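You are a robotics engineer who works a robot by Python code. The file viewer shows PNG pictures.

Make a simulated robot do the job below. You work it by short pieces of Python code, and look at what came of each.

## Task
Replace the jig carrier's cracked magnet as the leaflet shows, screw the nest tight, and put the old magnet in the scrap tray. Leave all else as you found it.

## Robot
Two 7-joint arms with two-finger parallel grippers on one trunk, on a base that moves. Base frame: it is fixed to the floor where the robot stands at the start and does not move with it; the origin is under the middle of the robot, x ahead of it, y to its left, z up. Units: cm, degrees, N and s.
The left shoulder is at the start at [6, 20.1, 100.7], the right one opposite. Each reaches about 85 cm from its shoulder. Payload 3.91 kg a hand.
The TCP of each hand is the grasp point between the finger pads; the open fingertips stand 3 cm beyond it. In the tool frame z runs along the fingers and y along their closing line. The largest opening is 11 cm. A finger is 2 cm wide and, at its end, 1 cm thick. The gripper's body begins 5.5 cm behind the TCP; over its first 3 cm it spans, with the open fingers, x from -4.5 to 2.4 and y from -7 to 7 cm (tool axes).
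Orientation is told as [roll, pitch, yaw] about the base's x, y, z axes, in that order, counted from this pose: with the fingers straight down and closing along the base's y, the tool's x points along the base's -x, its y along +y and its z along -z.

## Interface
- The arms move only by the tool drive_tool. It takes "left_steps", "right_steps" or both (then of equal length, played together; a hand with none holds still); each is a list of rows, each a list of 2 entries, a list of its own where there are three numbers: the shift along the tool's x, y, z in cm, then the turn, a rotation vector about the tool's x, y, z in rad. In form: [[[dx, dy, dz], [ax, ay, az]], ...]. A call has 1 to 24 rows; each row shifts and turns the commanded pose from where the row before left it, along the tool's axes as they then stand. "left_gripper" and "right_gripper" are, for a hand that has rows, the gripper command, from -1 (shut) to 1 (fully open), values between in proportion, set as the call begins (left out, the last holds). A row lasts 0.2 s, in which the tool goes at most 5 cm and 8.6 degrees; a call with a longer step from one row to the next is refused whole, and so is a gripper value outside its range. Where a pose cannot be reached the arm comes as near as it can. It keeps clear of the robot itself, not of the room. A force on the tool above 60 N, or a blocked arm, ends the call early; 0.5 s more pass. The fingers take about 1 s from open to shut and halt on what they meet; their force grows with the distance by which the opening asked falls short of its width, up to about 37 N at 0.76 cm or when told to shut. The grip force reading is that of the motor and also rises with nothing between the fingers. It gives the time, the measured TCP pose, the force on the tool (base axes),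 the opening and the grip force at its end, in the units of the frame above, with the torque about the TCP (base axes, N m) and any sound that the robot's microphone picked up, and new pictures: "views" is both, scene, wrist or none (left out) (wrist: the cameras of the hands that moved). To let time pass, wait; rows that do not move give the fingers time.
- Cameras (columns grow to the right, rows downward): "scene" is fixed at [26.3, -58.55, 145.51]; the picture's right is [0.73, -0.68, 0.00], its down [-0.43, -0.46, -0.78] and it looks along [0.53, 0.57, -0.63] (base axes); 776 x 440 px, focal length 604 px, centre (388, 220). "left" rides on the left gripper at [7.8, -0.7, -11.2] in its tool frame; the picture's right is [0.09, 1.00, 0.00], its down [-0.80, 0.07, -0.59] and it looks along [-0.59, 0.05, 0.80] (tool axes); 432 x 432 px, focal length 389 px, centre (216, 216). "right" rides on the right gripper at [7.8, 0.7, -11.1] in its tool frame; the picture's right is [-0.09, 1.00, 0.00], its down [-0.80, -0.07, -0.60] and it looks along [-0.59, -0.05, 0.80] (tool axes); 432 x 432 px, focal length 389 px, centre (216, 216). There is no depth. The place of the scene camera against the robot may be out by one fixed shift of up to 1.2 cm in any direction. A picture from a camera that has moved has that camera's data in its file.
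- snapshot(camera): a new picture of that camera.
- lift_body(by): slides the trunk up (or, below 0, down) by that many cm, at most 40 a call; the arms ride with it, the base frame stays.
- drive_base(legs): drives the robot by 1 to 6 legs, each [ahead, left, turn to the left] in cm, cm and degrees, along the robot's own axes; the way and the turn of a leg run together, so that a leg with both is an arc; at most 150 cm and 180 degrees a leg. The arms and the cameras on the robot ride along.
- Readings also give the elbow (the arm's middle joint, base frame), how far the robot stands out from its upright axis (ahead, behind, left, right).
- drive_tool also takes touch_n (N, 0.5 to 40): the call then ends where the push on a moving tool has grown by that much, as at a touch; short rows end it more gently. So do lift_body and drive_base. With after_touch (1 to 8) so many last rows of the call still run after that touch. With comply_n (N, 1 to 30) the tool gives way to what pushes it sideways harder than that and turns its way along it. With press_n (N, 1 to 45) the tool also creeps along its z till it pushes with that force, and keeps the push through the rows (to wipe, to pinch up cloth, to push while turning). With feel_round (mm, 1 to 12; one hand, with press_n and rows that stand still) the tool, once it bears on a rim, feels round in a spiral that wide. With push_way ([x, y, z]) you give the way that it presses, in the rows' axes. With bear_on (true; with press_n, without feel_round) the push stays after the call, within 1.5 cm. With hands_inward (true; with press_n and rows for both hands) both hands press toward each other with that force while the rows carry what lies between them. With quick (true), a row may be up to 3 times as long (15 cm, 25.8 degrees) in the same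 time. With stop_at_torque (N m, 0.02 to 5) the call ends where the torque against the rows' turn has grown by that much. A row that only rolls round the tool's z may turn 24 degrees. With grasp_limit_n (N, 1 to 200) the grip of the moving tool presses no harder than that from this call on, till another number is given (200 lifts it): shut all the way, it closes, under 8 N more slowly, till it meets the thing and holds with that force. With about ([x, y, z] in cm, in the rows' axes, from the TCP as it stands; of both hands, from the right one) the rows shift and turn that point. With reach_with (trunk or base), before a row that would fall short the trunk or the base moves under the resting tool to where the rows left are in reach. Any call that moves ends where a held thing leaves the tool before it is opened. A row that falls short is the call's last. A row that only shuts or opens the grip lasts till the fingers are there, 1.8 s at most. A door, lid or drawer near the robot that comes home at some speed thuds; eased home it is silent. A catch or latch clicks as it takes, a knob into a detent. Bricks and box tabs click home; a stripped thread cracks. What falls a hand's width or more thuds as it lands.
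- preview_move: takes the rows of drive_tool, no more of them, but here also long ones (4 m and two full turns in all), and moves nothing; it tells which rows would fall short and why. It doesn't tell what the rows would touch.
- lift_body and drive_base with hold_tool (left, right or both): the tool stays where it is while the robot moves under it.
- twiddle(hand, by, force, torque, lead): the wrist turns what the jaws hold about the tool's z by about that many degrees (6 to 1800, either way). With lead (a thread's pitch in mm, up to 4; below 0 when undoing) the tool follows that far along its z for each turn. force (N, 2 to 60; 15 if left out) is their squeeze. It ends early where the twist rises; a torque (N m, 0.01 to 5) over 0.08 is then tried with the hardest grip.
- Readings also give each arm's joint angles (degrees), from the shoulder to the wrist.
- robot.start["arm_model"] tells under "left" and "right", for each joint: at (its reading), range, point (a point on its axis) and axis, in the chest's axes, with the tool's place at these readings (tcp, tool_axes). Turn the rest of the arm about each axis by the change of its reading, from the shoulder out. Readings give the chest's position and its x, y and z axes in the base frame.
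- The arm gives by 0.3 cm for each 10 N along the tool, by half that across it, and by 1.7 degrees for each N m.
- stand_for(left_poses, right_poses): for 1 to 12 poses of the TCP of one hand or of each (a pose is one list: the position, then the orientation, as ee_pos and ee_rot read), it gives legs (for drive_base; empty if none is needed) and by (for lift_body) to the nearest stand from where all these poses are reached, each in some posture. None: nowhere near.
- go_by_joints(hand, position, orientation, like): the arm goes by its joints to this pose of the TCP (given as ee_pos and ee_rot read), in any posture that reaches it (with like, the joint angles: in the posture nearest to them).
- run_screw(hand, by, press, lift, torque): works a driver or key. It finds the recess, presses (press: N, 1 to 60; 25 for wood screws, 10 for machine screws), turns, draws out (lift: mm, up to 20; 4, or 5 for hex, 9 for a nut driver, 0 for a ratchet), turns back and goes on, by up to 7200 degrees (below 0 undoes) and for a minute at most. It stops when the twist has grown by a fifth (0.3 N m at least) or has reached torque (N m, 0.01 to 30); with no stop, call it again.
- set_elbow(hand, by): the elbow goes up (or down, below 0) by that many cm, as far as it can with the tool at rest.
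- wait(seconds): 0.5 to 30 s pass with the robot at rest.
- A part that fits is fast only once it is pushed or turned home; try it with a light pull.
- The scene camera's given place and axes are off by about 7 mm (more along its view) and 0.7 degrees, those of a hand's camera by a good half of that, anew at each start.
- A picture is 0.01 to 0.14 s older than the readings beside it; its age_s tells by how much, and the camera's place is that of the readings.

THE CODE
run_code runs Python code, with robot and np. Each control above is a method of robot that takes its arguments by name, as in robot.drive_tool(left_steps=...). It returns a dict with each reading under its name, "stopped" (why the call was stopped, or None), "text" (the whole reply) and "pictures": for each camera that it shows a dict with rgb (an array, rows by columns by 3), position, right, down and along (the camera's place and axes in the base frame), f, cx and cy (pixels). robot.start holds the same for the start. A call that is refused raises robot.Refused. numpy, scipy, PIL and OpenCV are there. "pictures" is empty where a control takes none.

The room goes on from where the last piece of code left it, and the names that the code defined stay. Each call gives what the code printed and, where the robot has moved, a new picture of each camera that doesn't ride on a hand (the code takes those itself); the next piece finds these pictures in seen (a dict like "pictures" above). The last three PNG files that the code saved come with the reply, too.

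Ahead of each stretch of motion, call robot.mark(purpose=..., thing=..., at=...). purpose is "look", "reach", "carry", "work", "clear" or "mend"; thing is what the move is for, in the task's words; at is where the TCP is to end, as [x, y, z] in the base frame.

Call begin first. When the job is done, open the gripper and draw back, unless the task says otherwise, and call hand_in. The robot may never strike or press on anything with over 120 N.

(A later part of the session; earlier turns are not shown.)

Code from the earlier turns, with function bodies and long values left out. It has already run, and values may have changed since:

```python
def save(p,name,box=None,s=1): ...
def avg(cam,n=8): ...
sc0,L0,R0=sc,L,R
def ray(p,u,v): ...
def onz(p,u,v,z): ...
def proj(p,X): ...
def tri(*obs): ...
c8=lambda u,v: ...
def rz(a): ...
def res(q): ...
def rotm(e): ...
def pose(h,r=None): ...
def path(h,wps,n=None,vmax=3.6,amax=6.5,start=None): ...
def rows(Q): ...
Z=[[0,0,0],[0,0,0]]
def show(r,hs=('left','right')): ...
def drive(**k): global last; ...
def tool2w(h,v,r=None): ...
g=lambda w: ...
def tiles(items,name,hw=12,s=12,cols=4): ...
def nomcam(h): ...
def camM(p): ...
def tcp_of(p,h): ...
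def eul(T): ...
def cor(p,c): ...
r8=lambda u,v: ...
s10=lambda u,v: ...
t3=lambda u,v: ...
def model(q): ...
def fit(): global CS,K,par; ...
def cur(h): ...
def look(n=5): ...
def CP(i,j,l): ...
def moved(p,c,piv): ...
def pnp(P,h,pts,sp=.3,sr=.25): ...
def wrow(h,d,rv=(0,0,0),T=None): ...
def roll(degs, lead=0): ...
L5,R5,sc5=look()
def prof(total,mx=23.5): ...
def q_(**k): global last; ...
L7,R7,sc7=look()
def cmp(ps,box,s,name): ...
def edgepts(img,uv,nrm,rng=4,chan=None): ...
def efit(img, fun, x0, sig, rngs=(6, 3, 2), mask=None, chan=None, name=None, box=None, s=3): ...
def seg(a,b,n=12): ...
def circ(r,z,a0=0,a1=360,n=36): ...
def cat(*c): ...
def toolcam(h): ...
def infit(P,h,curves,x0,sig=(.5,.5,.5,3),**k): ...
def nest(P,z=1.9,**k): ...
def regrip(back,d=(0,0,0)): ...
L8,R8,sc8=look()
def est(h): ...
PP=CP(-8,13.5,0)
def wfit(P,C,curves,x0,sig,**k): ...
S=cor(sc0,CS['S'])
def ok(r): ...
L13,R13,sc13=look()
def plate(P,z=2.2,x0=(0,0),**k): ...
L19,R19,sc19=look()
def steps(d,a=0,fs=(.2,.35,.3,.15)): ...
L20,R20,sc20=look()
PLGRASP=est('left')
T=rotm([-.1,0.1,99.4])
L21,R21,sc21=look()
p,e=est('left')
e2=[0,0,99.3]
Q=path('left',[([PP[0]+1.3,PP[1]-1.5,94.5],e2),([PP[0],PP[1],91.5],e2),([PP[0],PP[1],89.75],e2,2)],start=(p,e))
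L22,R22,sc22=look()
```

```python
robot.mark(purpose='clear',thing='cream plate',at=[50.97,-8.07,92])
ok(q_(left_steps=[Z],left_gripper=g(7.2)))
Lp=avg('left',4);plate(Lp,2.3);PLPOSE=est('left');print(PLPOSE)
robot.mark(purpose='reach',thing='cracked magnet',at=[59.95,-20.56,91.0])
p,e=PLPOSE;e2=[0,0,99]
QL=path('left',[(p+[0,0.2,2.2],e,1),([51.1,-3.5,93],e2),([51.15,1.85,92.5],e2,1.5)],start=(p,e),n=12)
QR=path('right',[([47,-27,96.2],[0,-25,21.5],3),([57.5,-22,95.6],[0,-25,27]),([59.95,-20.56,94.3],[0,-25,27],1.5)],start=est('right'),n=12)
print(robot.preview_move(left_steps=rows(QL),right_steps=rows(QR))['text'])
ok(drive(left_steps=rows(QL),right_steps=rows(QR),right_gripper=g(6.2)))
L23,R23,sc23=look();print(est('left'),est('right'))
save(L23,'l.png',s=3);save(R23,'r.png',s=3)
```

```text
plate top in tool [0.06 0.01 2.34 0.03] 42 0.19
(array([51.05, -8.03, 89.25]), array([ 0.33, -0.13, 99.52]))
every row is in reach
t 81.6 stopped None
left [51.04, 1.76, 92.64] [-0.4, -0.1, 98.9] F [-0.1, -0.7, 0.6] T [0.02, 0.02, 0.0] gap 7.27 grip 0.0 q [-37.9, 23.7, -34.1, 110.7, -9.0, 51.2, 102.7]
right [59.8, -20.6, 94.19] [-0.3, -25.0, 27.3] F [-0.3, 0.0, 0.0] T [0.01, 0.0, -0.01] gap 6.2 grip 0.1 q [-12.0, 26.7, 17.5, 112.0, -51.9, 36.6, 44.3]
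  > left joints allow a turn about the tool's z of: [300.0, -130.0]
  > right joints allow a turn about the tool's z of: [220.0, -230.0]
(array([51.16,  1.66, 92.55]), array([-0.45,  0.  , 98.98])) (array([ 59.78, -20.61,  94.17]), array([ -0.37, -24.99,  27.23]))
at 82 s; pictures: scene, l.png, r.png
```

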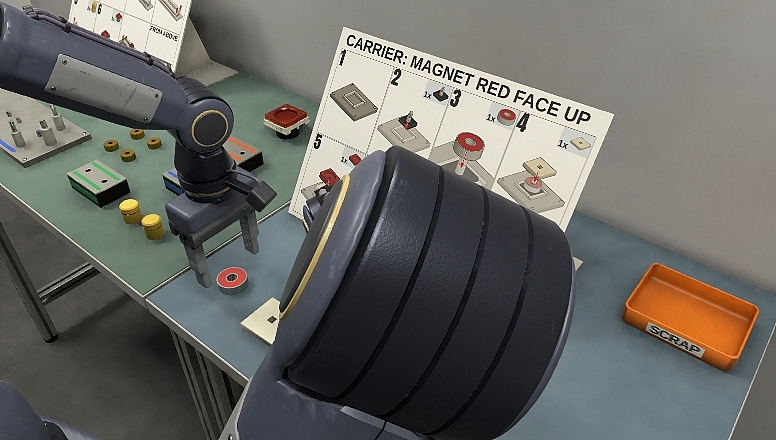

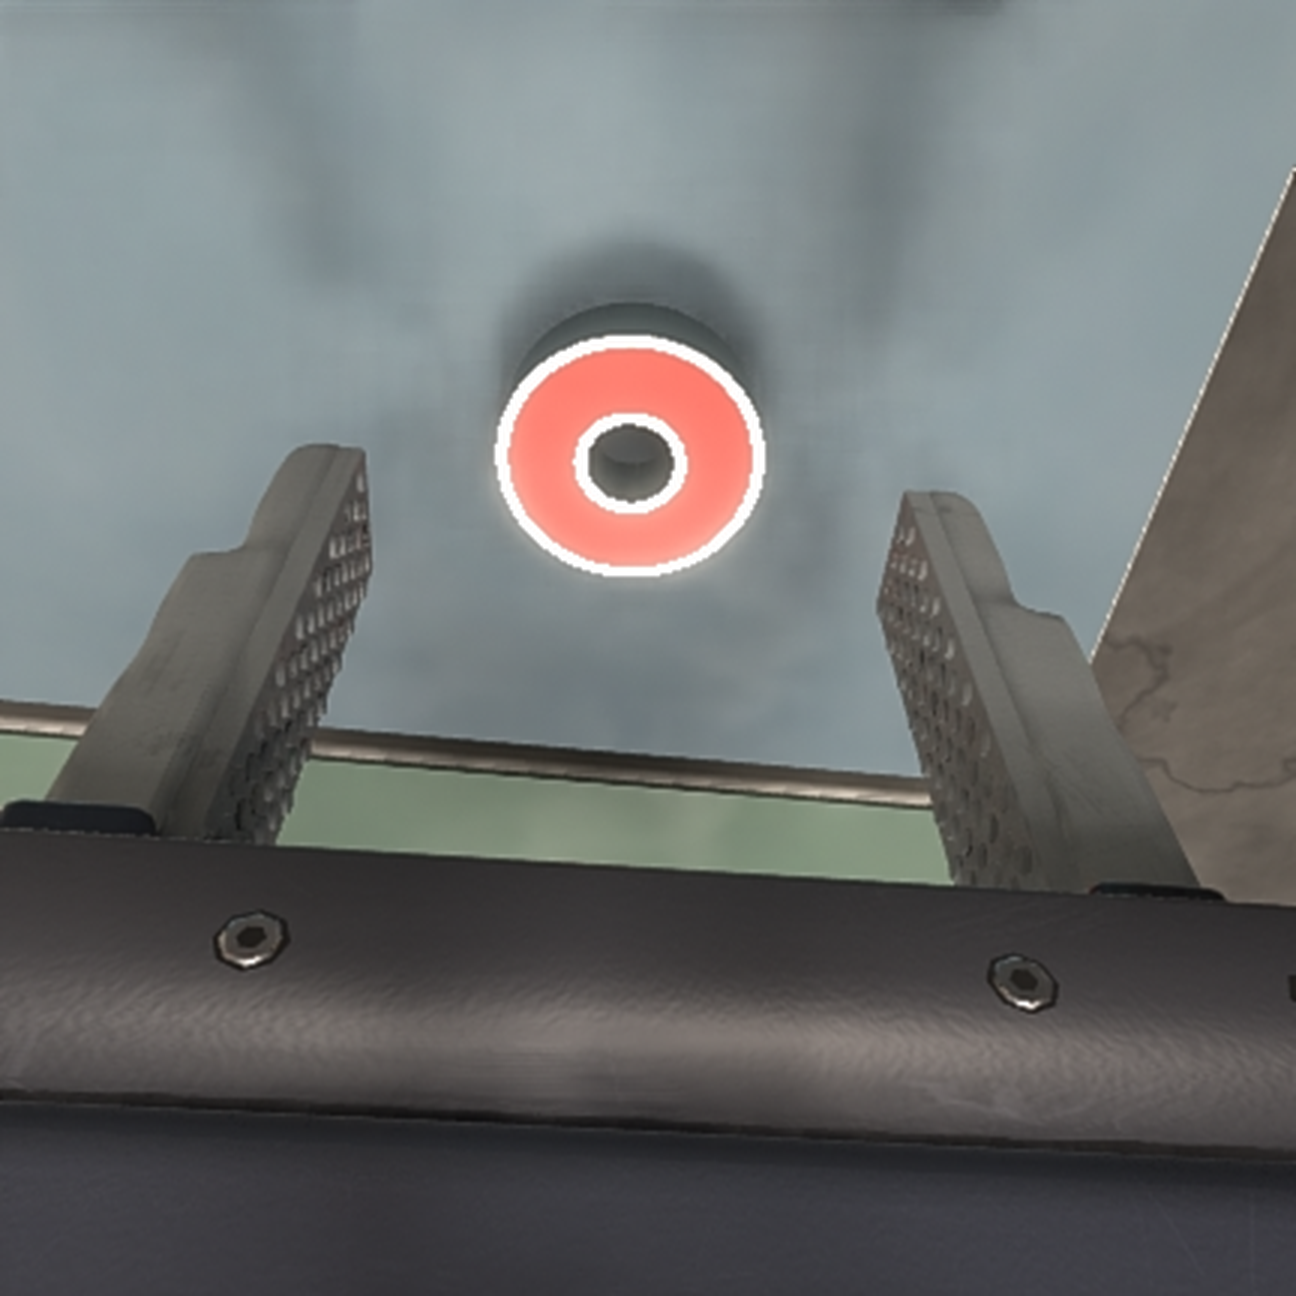

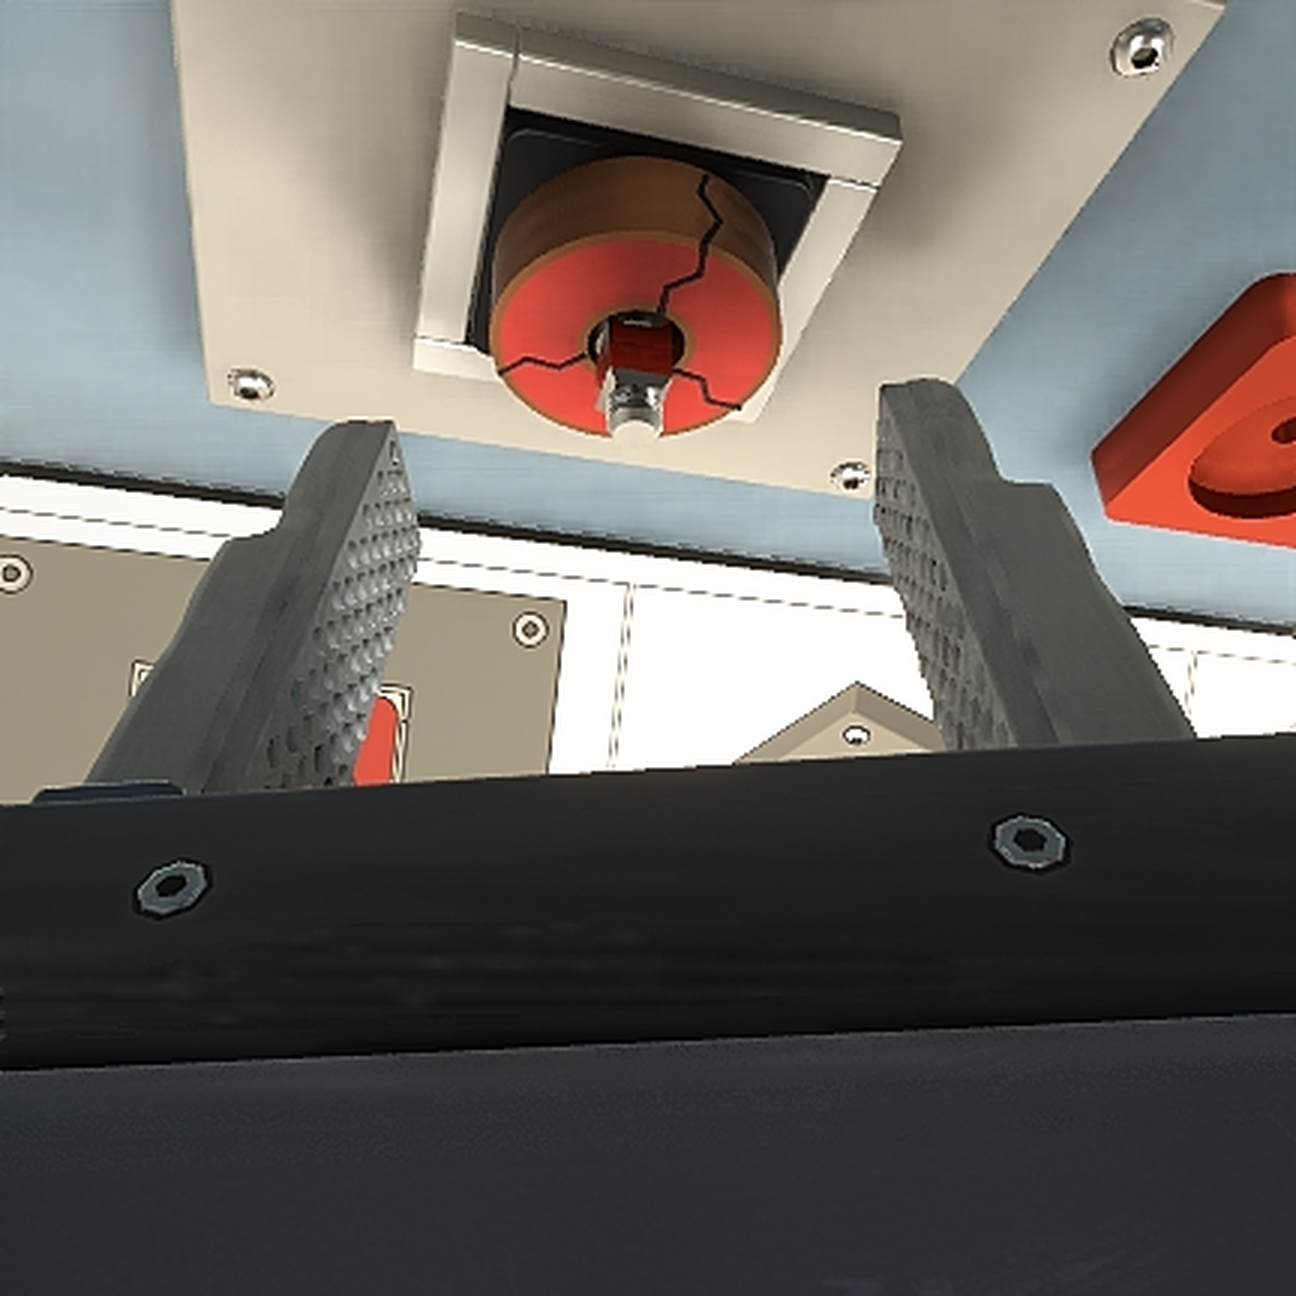

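```python
pts=[(CP(-K.d,K.w,K.h),t3(1224,8)),(CP(K.d,-K.w,K.h),t3(210,403)),(CP(K.sd,-K.sw,K.sz),t3(250,385)),(CP(-K.sd,K.sw,K.sz),t3(1142,46)),(CP(K.sd,K.sw,K.sz),t3(850,476)),(CP(-K.fw,-K.fw,K.fz),t3(455,40)),(CP(-K.fw,K.fw,K.fz),t3(904,141)),(CP(K.fw,-K.fw,K.fz),t3(413,369))]
R23n=pnp(R23,'right',pts);C=cor(R23n,CS['R'])
def ring(P,C,x0,sig,**k):
    f=lambda x:tuple(proj(C,c+x[:3]) for c in circ(x[3],0,0,350,36))
    return efit(P['rgb'],f,x0,sig,**k)
print('old red',ring(R23,C,[60.83,-20.14,89.35,1.9],[.2,.2,.02,.2],chan=[1,-.5,-.5],rngs=(3,2,2),name='r.png',box=(150,40,280,160),s=8))
for z in (90.85,90.95,91.05): print('stud top',onz(C,*t3(635,433),z))
for z in (87.5,87.6): print('mag bottom near', onz(C,*t3(640,156),z),np.linalg.norm(onz(C,*t3(640,156),z)[:2]-[60.83,-20.14]))
TL=toolcam('left')
for z in (4.7,4.85,5.0):
    print('new red',ring(L23,TL,[0,0,z,1.9],[.3,.3,.005,.2],chan=[1,-.5,-.5]), 'hole',ring(L23,TL,[0.1,0,z,.67],[.3,.3,.005,.2],chan=[1,0,0]),'outer',ring(L23,TL,[0.1,0,z,2.1],[.3,.3,.005,.2],chan=[1,0,0]))
print(K.mx,K.my,K.mz+K.zt,tcp_of(L23,'left')[0])
print(tri((cor(L23,CS['L']),631/3,462/3),(S,200+384/12,250+329/12),(cor(L0,CS['L']),70+437/8,30+438/8)))
```

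```text
pnp [ 59.64 -20.68  94.18] [ -0.46 -25.31  27.45] delta [-0.13 -0.05  0.04  0.13 -0.31  0.28] rms 1.16
old red (array([ 60.76, -20.14,  89.35,   1.98]), 33, 0.22981937626577303)
stud top [ 60.84 -20.16  90.85]
stud top [ 60.73 -20.21  90.95]
stud top [ 60.62 -20.26  91.05]
mag bottom near [ 59.05 -20.75  87.5 ] 1.877934478220737
mag bottom near [ 58.98 -20.78  87.6 ] 1.9566871425109469
new red (array([ 0.17, -0.05,  4.7 ,  1.86]), 36, 0.02023908443631921) hole (array([ 0.16, -0.05,  4.7 ,  0.66]), 36, 0.2323135797763864) outer (array([ 0.16, -0.05,  4.7 ,  2.07]), 36, 0.06816228780964094)
new red (array([ 0.09, -0.04,  4.85,  1.88]), 36, 0.022887282532734865) hole (array([ 0.09, -0.04,  4.85,  0.67]), 36, 0.22977378912083202) outer (array([ 0.09, -0.04,  4.85,  2.09]), 36, 0.071946829012836)
new red (array([ 0.01, -0.04,  5.  ,  1.9 ]), 36, 0.024471669544946992) hole (array([ 0.01, -0.04,  5.  ,  0.67]), 36, 0.23682058453641577) outer (array([ 0.01, -0.04,  5.  ,  2.11]), 36, 0.07181383871791112)
51.122081582036145 1.772592632172915 87.47841176245572 [51.28  1.56 92.46]
(array([51.23,  1.74, 87.3 ]), [np.float64(0.17616031453603384), np.float64(0.1690640679966533), np.float64(0.01842981075748939)])
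at 82 s; pictures: r.png
```

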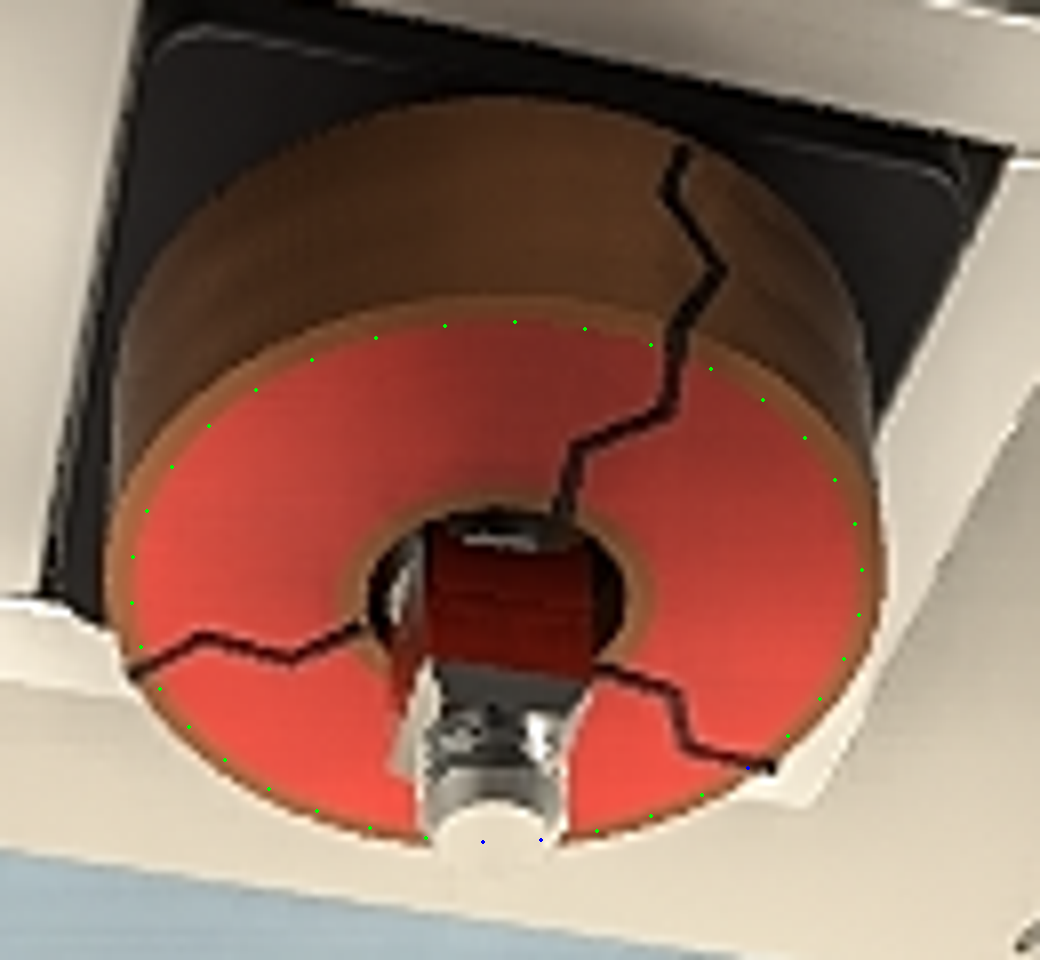

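```python
fs=(.15,.28,.28,.2,.09)
pl,el=est('left');pr,er=est('right')
QL=path('left',[(pl+[.02,0.0,-3.25],[0,0,99])],start=(pl,el),n=5)
QR=path('right',[(pr+[.24,.08,-3.02],[0,-25,27.2])],start=(pr,er),n=5)
ok(drive(left_steps=rows(QL),right_steps=rows(QR),left_gripper=g(6.2)))
L24,R24,sc24=look();print(est('left'),est('right'))
def mag(P,z,x0=(0,0),**k):
    a=ring(P,TL,[x0[0],x0[1],z,1.92],[.3,.3,.005,.2],chan=[1,-.5,-.5],**k);print('magnet top in tool',a);return a[0]
mag(L24,1.85,name='l.png',s=2)
C=cor(R24,CS['R']);p,T=tcp_of(R24,'right')
a=ring(R24,C,[60.9,-20.1,89.3,1.98],[.3,.3,.3,.005],chan=[1,-.5,-.5],rngs=(6,3,2),name='r.png',s=3);print(a,'in tool',T.T@(a[0][:3]-p),'rel',a[0][:3]-p)
```

```text
t 82.9 stopped None
left [51.21, 1.66, 89.12] [0.2, 0.3, 98.6] F [-0.3, 0.2, 0.3] T [0.0, -0.01, 0.03] gap 6.27 grip 0.1 q [-34.5, 27.8, -32.8, 112.5, -7.1, 45.6, 100.3]
right [60.11, -20.33, 91.28] [0.2, -24.8, 27.0] F [0.3, -0.8, 0.8] T [0.03, -0.01, -0.01] gap 6.2 grip 0.0 q [-12.8, 30.3, 14.4, 112.9, -56.1, 32.2, 48.2]
  > left joints allow a turn about the tool's z of: [320.0, -130.0]
  > right joints allow a turn about the tool's z of: [230.0, -230.0]
(array([51.21,  1.73, 89.15]), array([ 0.18,  0.27, 98.65])) (array([ 60.02, -20.34,  91.31]), array([  0.19, -24.77,  26.96]))
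magnet top in tool (array([-0.06, -0.06,  1.85,  1.92]), 36, 0.21769810882966234)
(array([ 60.69, -20.04,  89.46,   1.98]), 26, 0.25977542858084324) in tool [ 0.04 -0.07  2.06] rel [ 0.76  0.32 -1.88]
at 83 s; pictures: scene, l.png, r.png
```

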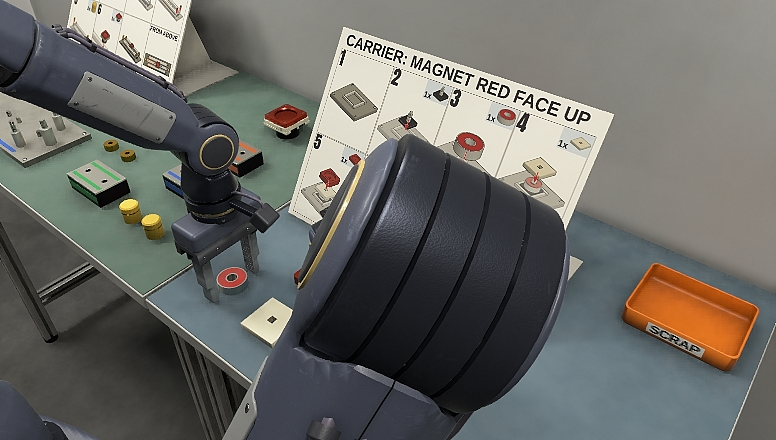

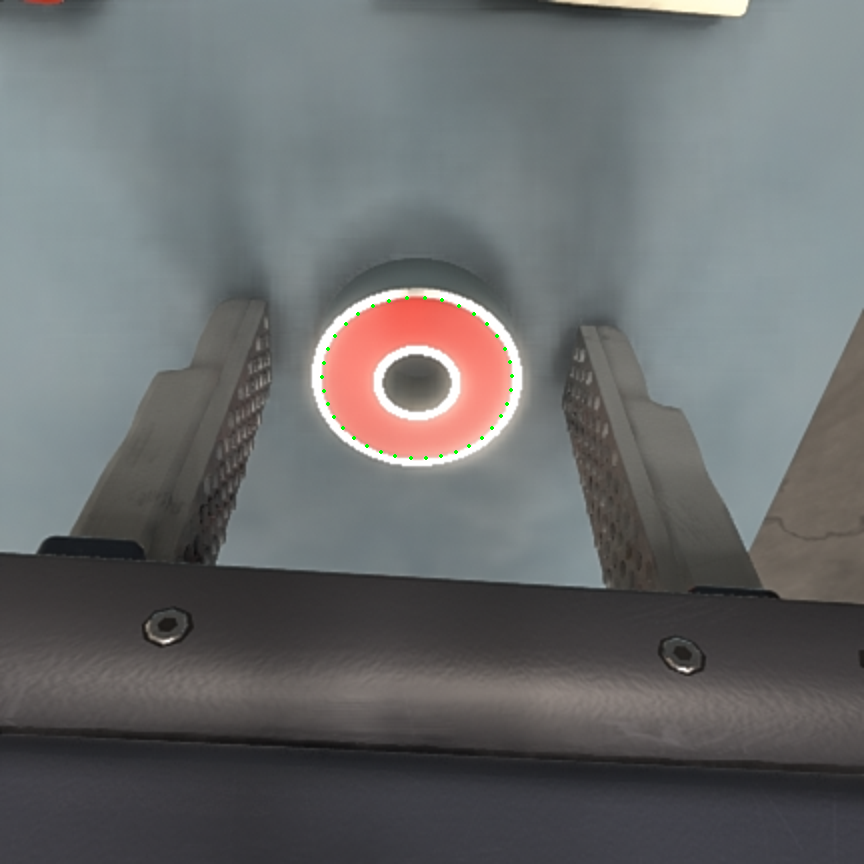

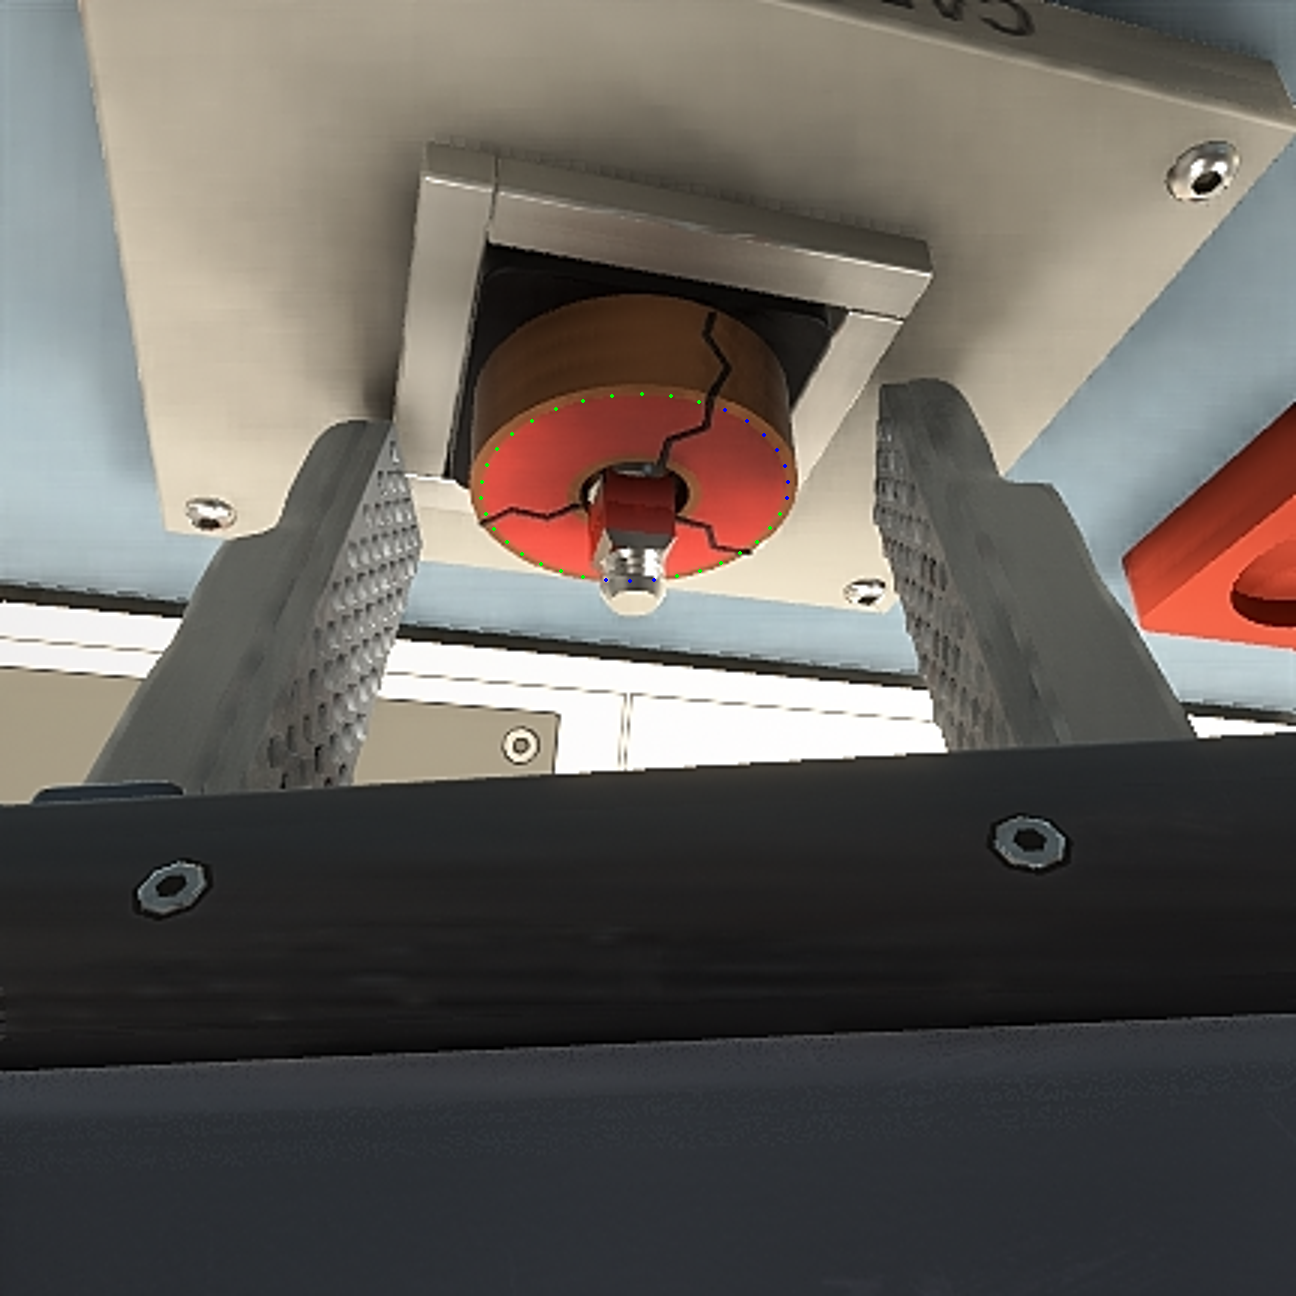

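```python
ok(drive(left_steps=[[[0,-.04,-.04],[0,0,0]],Z,Z,Z],right_steps=[[[0,-.05,0],[0,0,0]],Z,Z,Z],left_gripper=-1,right_gripper=-1,grasp_limit_n=25))
L25,R25,sc25=look();mag(L25,1.8);MAGGRASP=est('left');print(MAGGRASP)
robot.mark(purpose='carry',thing='cracked magnet',at=[60,-20.4,97])
r=drive(right_steps=[wrow('right',[0,0,.14])]*3+[Z,Z],touch_n=12)
R26=avg('right');cmp([R25,R26],(110,20,330,230),3,'r.png');save(L25,'l.png',s=2)
```

```text
t 85.3 stopped None
left [51.19, 1.66, 89.39] [0.2, 0.1, 98.6] F [0.7, 0.0, 3.0] T [0.03, -0.07, -0.03] gap 4.15 grip 22.2 q [-34.6, 27.8, -32.9, 112.3, -7.2, 45.8, 100.4]
right [60.14, -20.53, 91.25] [0.4, -24.8, 26.8] F [0.2, 0.4, -0.4] T [-0.01, 0.0, 0.0] gap 4.03 grip 21.9 q [-12.5, 30.2, 14.4, 113.0, -56.0, 31.9, 47.9]
  > left_mean force: [0.79, -0.37, 2.17]
  > right_mean force: [-0.21, 0.33, 0.23]
  > left joints allow a turn about the tool's z of: [320.0, -130.0]
  > right joints allow a turn about the tool's z of: [230.0, -230.0]
magnet top in tool (array([0.04, 0.01, 1.8 , 1.9 ]), 36, 0.04245630901535177)
(array([51.2 ,  1.66, 89.33]), array([ 0.25,  0.14, 98.65]))
t 86.5 stopped None
right [60.18, -20.46, 91.56] [0.4, -24.8, 26.8] F [0.5, 0.5, -1.2] T [0.01, 0.03, -0.03] gap 4.03 grip 21.9 q [-12.3, 29.9, 14.8, 112.7, -55.2, 32.5, 47.2]
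  > left_mean force: [0.87, 0.53, 1.78]
  > right_mean force: [-0.03, 0.16, -1.21]
  > right joints allow a turn about the tool's z of: [230.0, -230.0]
at 87 s; pictures: scene, r.png, l.png
```

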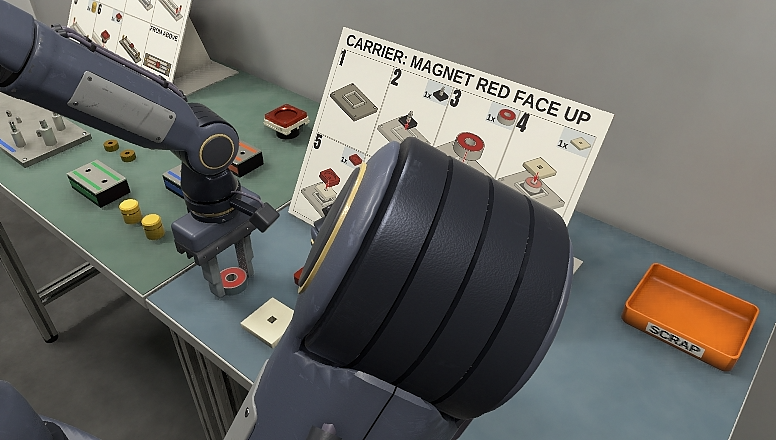

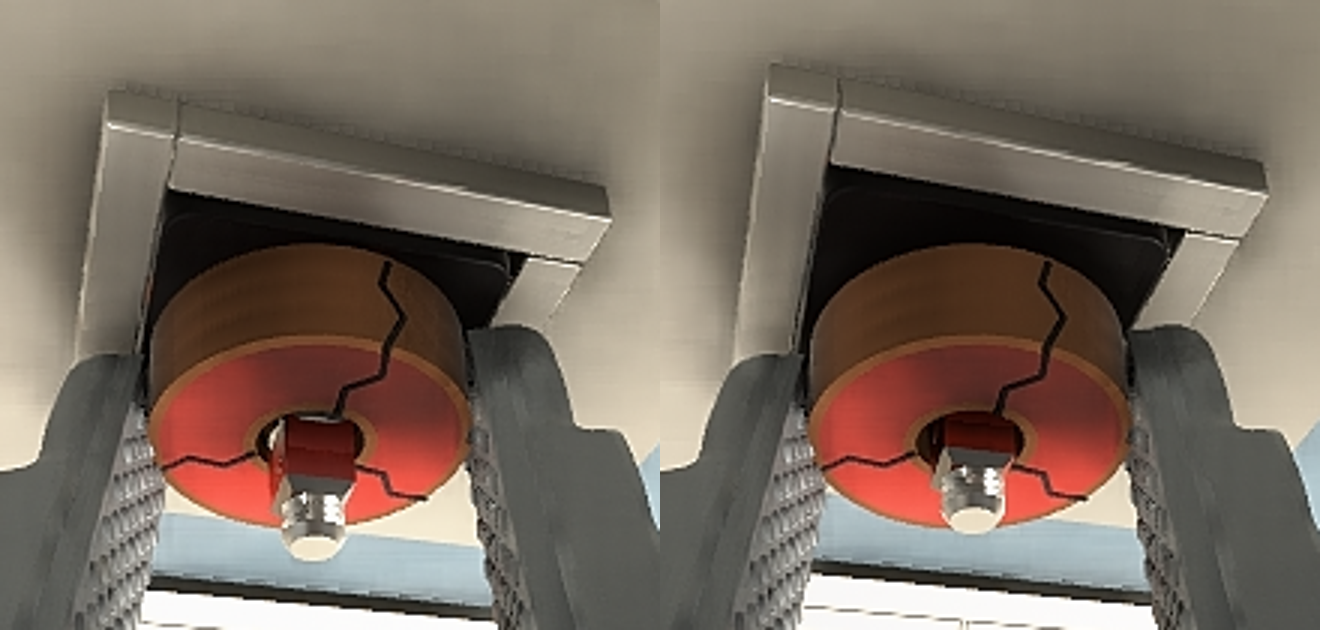

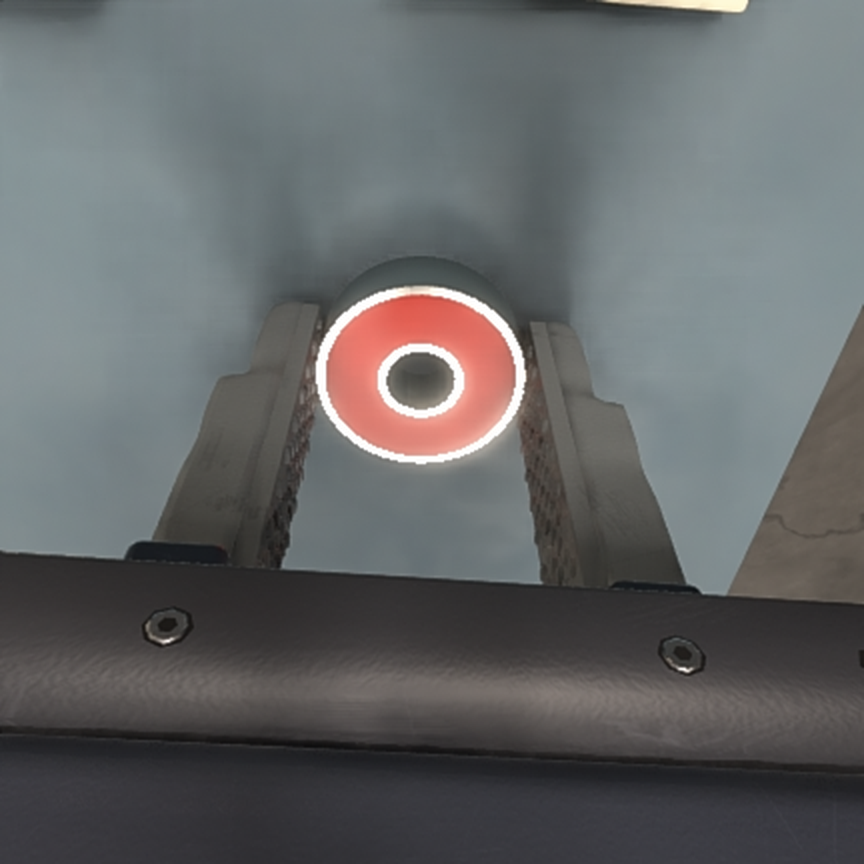

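```python
r=ok(drive(right_steps=[wrow('right',[-.015,0,d]) for d in [.3]+[.5]*10],touch_n=5))
R27=avg('right');save(R27,'r.png',s=2)
for h in (2.5,3):
    c=np.array([onz(S,590+u/6,230+v/6,K.zt+h) for u,v in [(208,455),(880,780),(1025,470),(390,190)]]);print(h,c,c.mean(0))
print([onz(S,590+u/6,230+v/6,K.zt) for u,v in [(215,560),(790,845)]],[onz(S,590+u/6,230+v/6,K.zt+.2) for u,v in [(380,290),(950,545)]])
```

```text
t 89.1 stopped None
right [59.91, -20.59, 97.03] [0.4, -24.8, 26.8] F [-1.1, 0.3, -1.1] T [-0.03, 0.01, 0.03] gap 4.02 grip 20.8 q [-10.9, 24.2, 20.0, 109.2, -46.1, 40.8, 38.8]
  > right joints allow a turn about the tool's z of: [220.0, -230.0]
2.5 [[ 85.29 -38.91  88.45]
 [ 87.1  -52.6   88.45]
 [ 97.77 -51.2   88.45]
 [ 96.07 -37.4   88.45]] [ 91.56 -45.03  88.45]
3 [[ 84.78 -39.08  88.95]
 [ 86.57 -52.65  88.95]
 [ 97.16 -51.26  88.95]
 [ 95.47 -37.57  88.95]] [ 90.99 -45.14  88.95]
[array([ 85.12, -39.85,  85.95]), array([ 86.74, -51.83,  85.95])] [array([ 95.43, -38.16,  86.15]), array([ 97.12, -50.72,  86.15])]
at 89 s; pictures: scene, r.png
```

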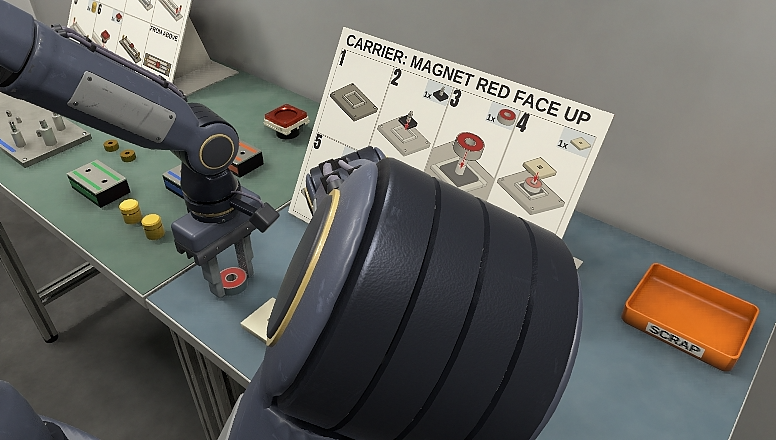

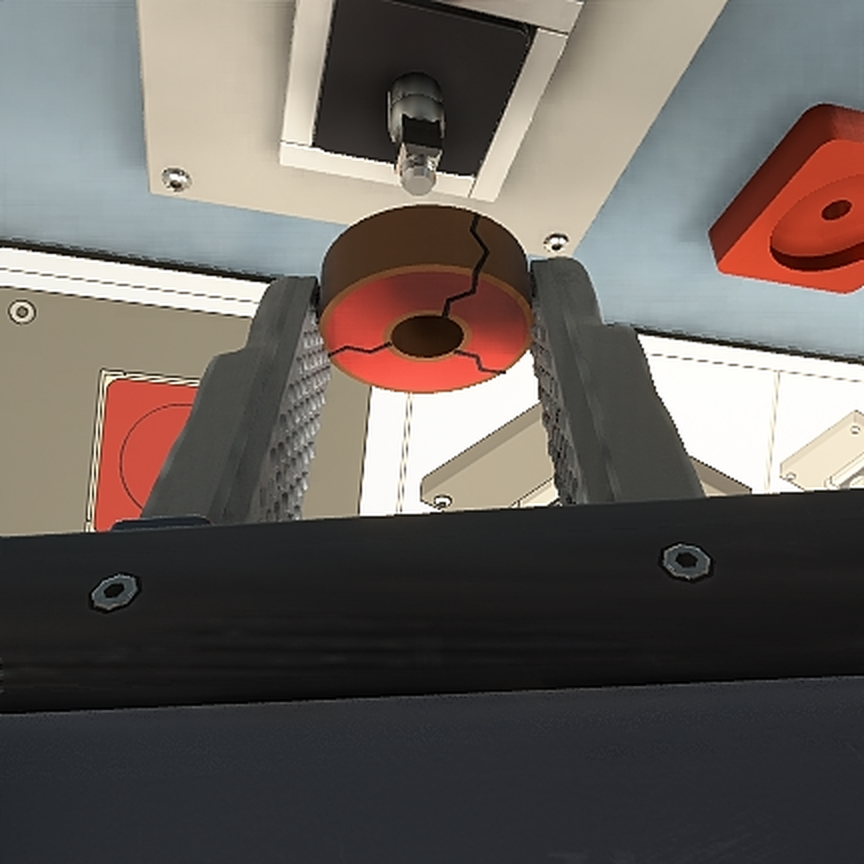

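```python
robot.mark(purpose='carry',thing='new magnet',at=[60.88,-20.05,91.2])
pl,el=est('left');pr,er=est('right');e2=[.2,.15,98.6]
QR=path('right',[([63,-34,97.3],[.4,-24.8,18]),([72,-43.8,96.7],[.4,-24.8,9]),([89.3,-45.3,94.5],[.4,-24.8,2],1.1)],start=(pr,er),n=19)
QL=path('left',[(pl+[0,0,2],e2,2),([53,-2,95.3],e2,1.2),([59.5,-17,96.7],e2),([60.88,-20.05,96.2],e2,1.6)],start=(pl,el),n=19)
print(np.c_[QL[:,:3],QR[:,:3]])
print(robot.preview_move(left_steps=rows(QL),right_steps=rows(QR))['text'])
ok(drive(left_steps=rows(QL),right_steps=rows(QR)))
L28,R28,sc28=look();print(est('left'),est('right'));mag(L28,1.8)
save(L28,'l.png',s=3);save(R28,'r.png',s=2)
```

```text
[[ 51.18   1.66  89.33  59.83 -20.6   97.06]
 [ 51.18   1.66  89.69  59.86 -21.76  97.1 ]
 [ 51.18   1.66  90.42  60.07 -24.02  97.18]
 [ 51.18   1.65  91.4   60.58 -26.73  97.25]
 [ 51.43   1.17  92.62  61.28 -29.32  97.28]
 [ 51.98   0.08  93.95  62.12 -31.77  97.3 ]
 [ 52.64  -1.26  94.99  63.03 -34.07  97.3 ]
 [ 53.26  -2.55  95.43  64.24 -36.46  97.26]
 [ 53.93  -4.05  95.71  65.91 -38.94  97.17]
 [ 54.69  -5.76  95.96  67.87 -41.2   97.03]
 [ 55.49  -7.63  96.17  69.97 -42.93  96.86]
 [ 56.32  -9.57  96.35  72.06 -43.81  96.7 ]
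 [ 57.14 -11.51  96.49  74.15 -44.18  96.5 ]
 [ 57.93 -13.38  96.6   76.34 -44.5   96.27]
 [ 58.67 -15.1   96.67  78.63 -44.77  96.  ]
 [ 59.32 -16.59  96.7   81.01 -44.99  95.69]
 [ 59.87 -17.82  96.66  83.5  -45.15  95.35]
 [ 60.36 -18.91  96.49  86.08 -45.26  94.98]
 [ 60.71 -19.69  96.3   88.21 -45.29  94.66]
 [ 60.88 -20.05  96.2   89.3  -45.3   94.5 ]]
every row is in reach
t 94.1 stopped None
left [61.06, -19.87, 96.09] [0.3, 0.1, 98.6] F [-0.3, 0.3, -1.5] T [0.01, 0.0, 0.0] gap 4.15 grip 22.0 q [-49.1, 48.0, -24.7, 77.0, 1.1, 68.3, 120.5]
right [89.35, -44.99, 94.77] [0.3, -24.9, 2.3] F [0.3, 1.0, -0.9] T [0.03, -0.01, -0.01] gap 4.02 grip 21.0 q [11.8, 53.5, 12.4, 43.8, -32.3, 57.7, 5.5]
  > left joints allow a turn about the tool's z of: [330.0, -80.0]
  > right joints allow a turn about the tool's z of: [180.0, -180.0]
(array([ 60.97, -19.83,  96.13]), array([ 0.33,  0.08, 98.58])) (array([ 89.32, -45.09,  94.82]), array([  0.26, -24.9 ,   2.31]))
magnet top in tool (array([0.04, 0.01, 1.8 , 1.91]), 36, 0.05486722031813704)
at 94 s; pictures: scene, l.png, r.png
```

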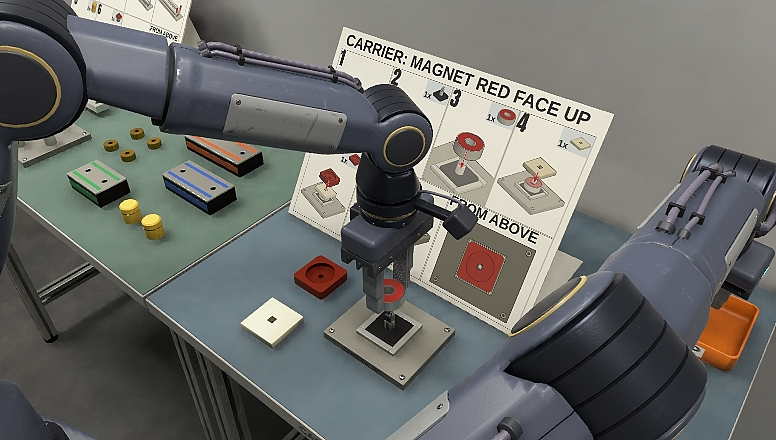

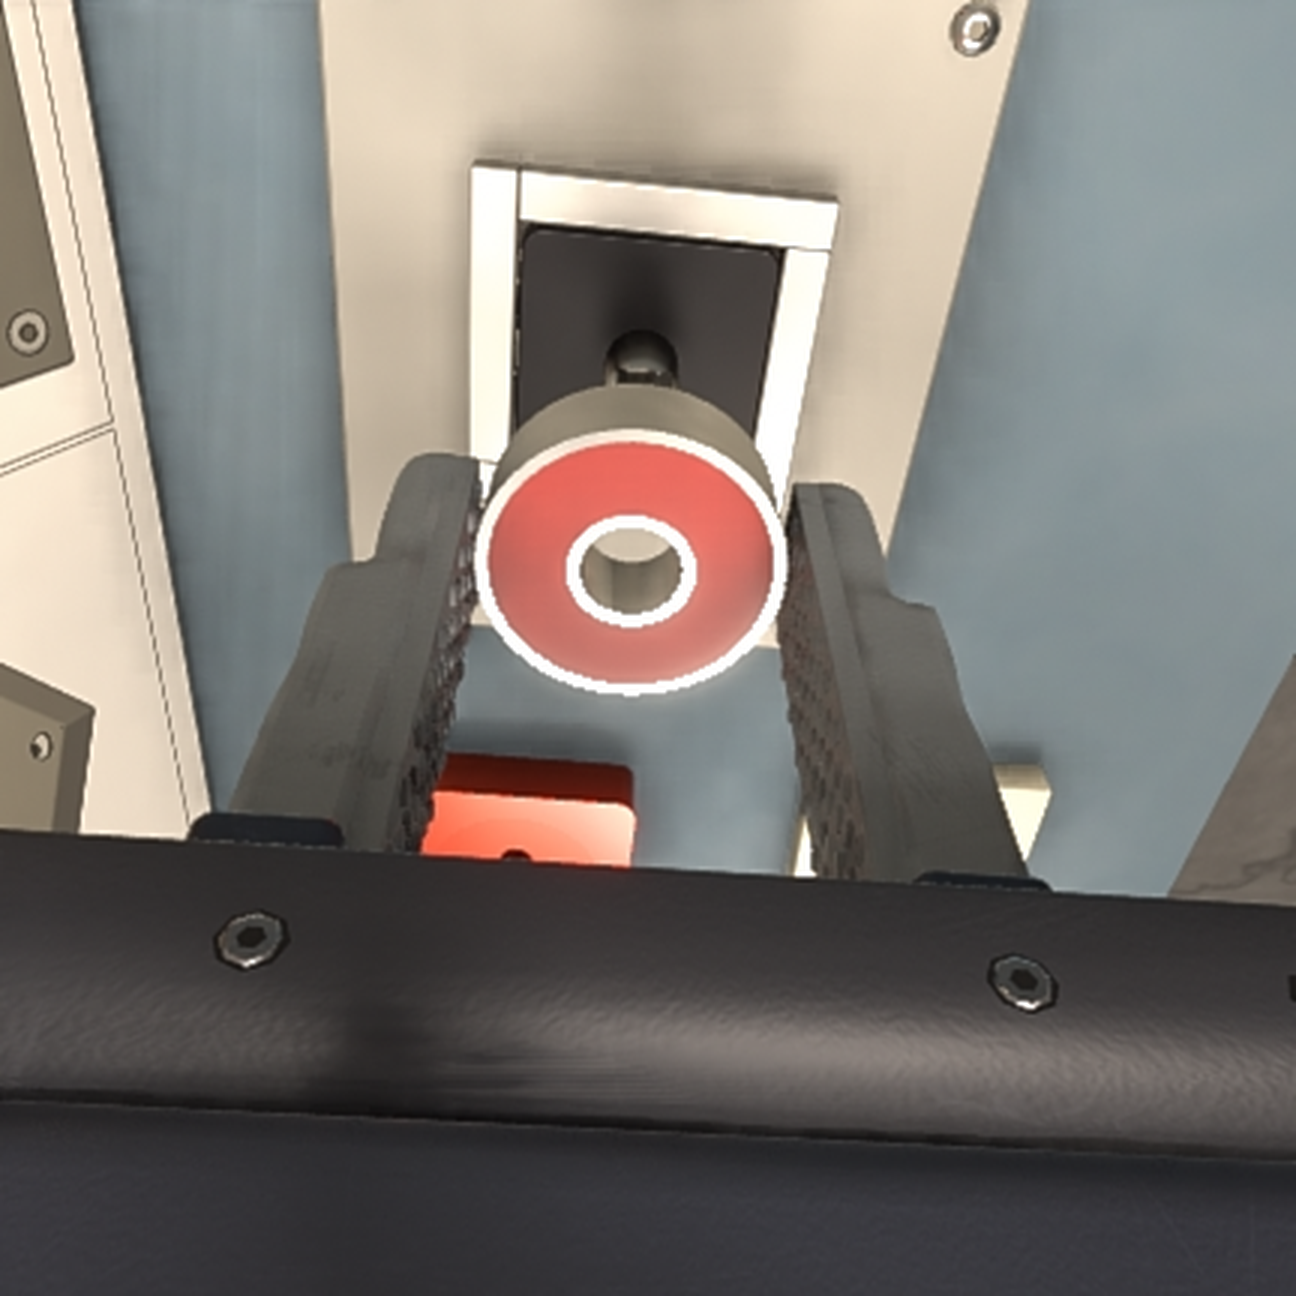

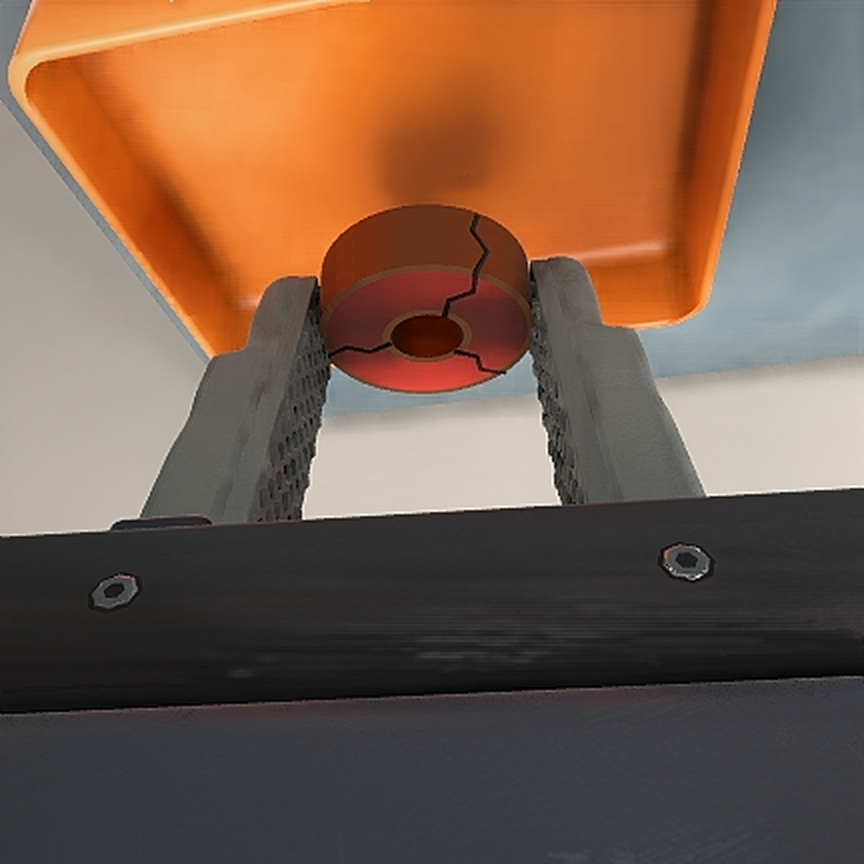

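```python
def jig(P,inner=True,ymax=-1.5,name=None,r=None,iw=None):
    p,T=tcp_of(P,'left');C=cor(P,CS['L'])
    def f(x):
        cs=[seg([-K.d,-6,K.h],[-K.d,ymax,K.h]),seg([K.d,-6,K.h],[K.d,ymax,K.h]),seg([-2.8,-K.fw,K.fz],[2.0,-K.fw,K.fz]),seg([-5.2,-K.w,K.h],[-2,-K.w,K.h],8)]
        c=circ(.4,K.h+.05,0,340,16);cs.append((c[0]+[-K.sd,-K.sw,0],c[1]+[-K.sd,-K.sw,0]))
        if inner: w=x[4];cs+=[seg([-2,-w,K.fz],[2,-w,K.fz]),seg([-w,-2,K.fz],[-w,ymax+1,K.fz],8),seg([w,-2,K.fz],[w,ymax+1,K.fz],8)]
        return tuple(proj(C,c@rz(x[3]).T+x[:3]) for c in cat(*cs))
    x,n,e=efit(P['rgb'],f,[60.88,-20.08,86.02,8,iw or 2.3],[.3,.3,.1,1,.005 if iw else .1],name=name,box=(90,0,370,200),s=5)
    top=T.T@(x[:3]+[0,0,4.9]-p);print('jig',x,n,round(e,2),'| stud top in tool',top,'| rel world',x[:3]+[0,0,4.9]-p);return x,top
for P in (L5,L7,L8,L13,L19,L20): jig(P,False,-2)
jig(L21,True,-1.6);jig(L28,True,-.5,name='l.png')
```

```text
jig [ 61.02 -20.05  85.93   7.78   2.3 ] 53 0.22 | stud top in tool [ 0.   -0.04  2.87] | rel world [ 0.07  0.   -2.87]
jig [ 60.99 -20.21  86.03   8.     2.3 ] 51 0.22 | stud top in tool [0.01 0.   2.98] | rel world [ 0.01  0.   -2.98]
jig [ 60.92 -20.1   86.03   7.85   2.3 ] 54 0.03 | stud top in tool [-0.    0.02  3.05] | rel world [-0.02 -0.   -3.05]
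jig [ 60.89 -20.22  85.99   7.87   2.3 ] 50 0.18 | stud top in tool [ 0.02 -0.03  3.08] | rel world [ 0.03 -0.03 -3.08]
jig [ 60.93 -20.14  85.92   7.72   2.3 ] 54 0.22 | stud top in tool [-0.08  0.15  3.96] | rel world [-0.15  0.06 -3.96]
jig [ 60.84 -20.12  85.97   7.81   2.3 ] 57 0.21 | stud top in tool [ 0.07 -0.04  1.67] | rel world [ 0.05 -0.07 -1.67]
jig [ 60.79 -20.06  85.96   7.84   2.29] 76 0.17 | stud top in tool [0.16 0.05 6.  ] | rel world [ 0.01 -0.17 -6.  ]
jig [ 60.81 -20.1   86.06   7.78   2.29] 73 0.19 | stud top in tool [0.3  0.08 5.21] | rel world [-0.07 -0.32 -5.21]
at 94 s; pictures: l.png
```

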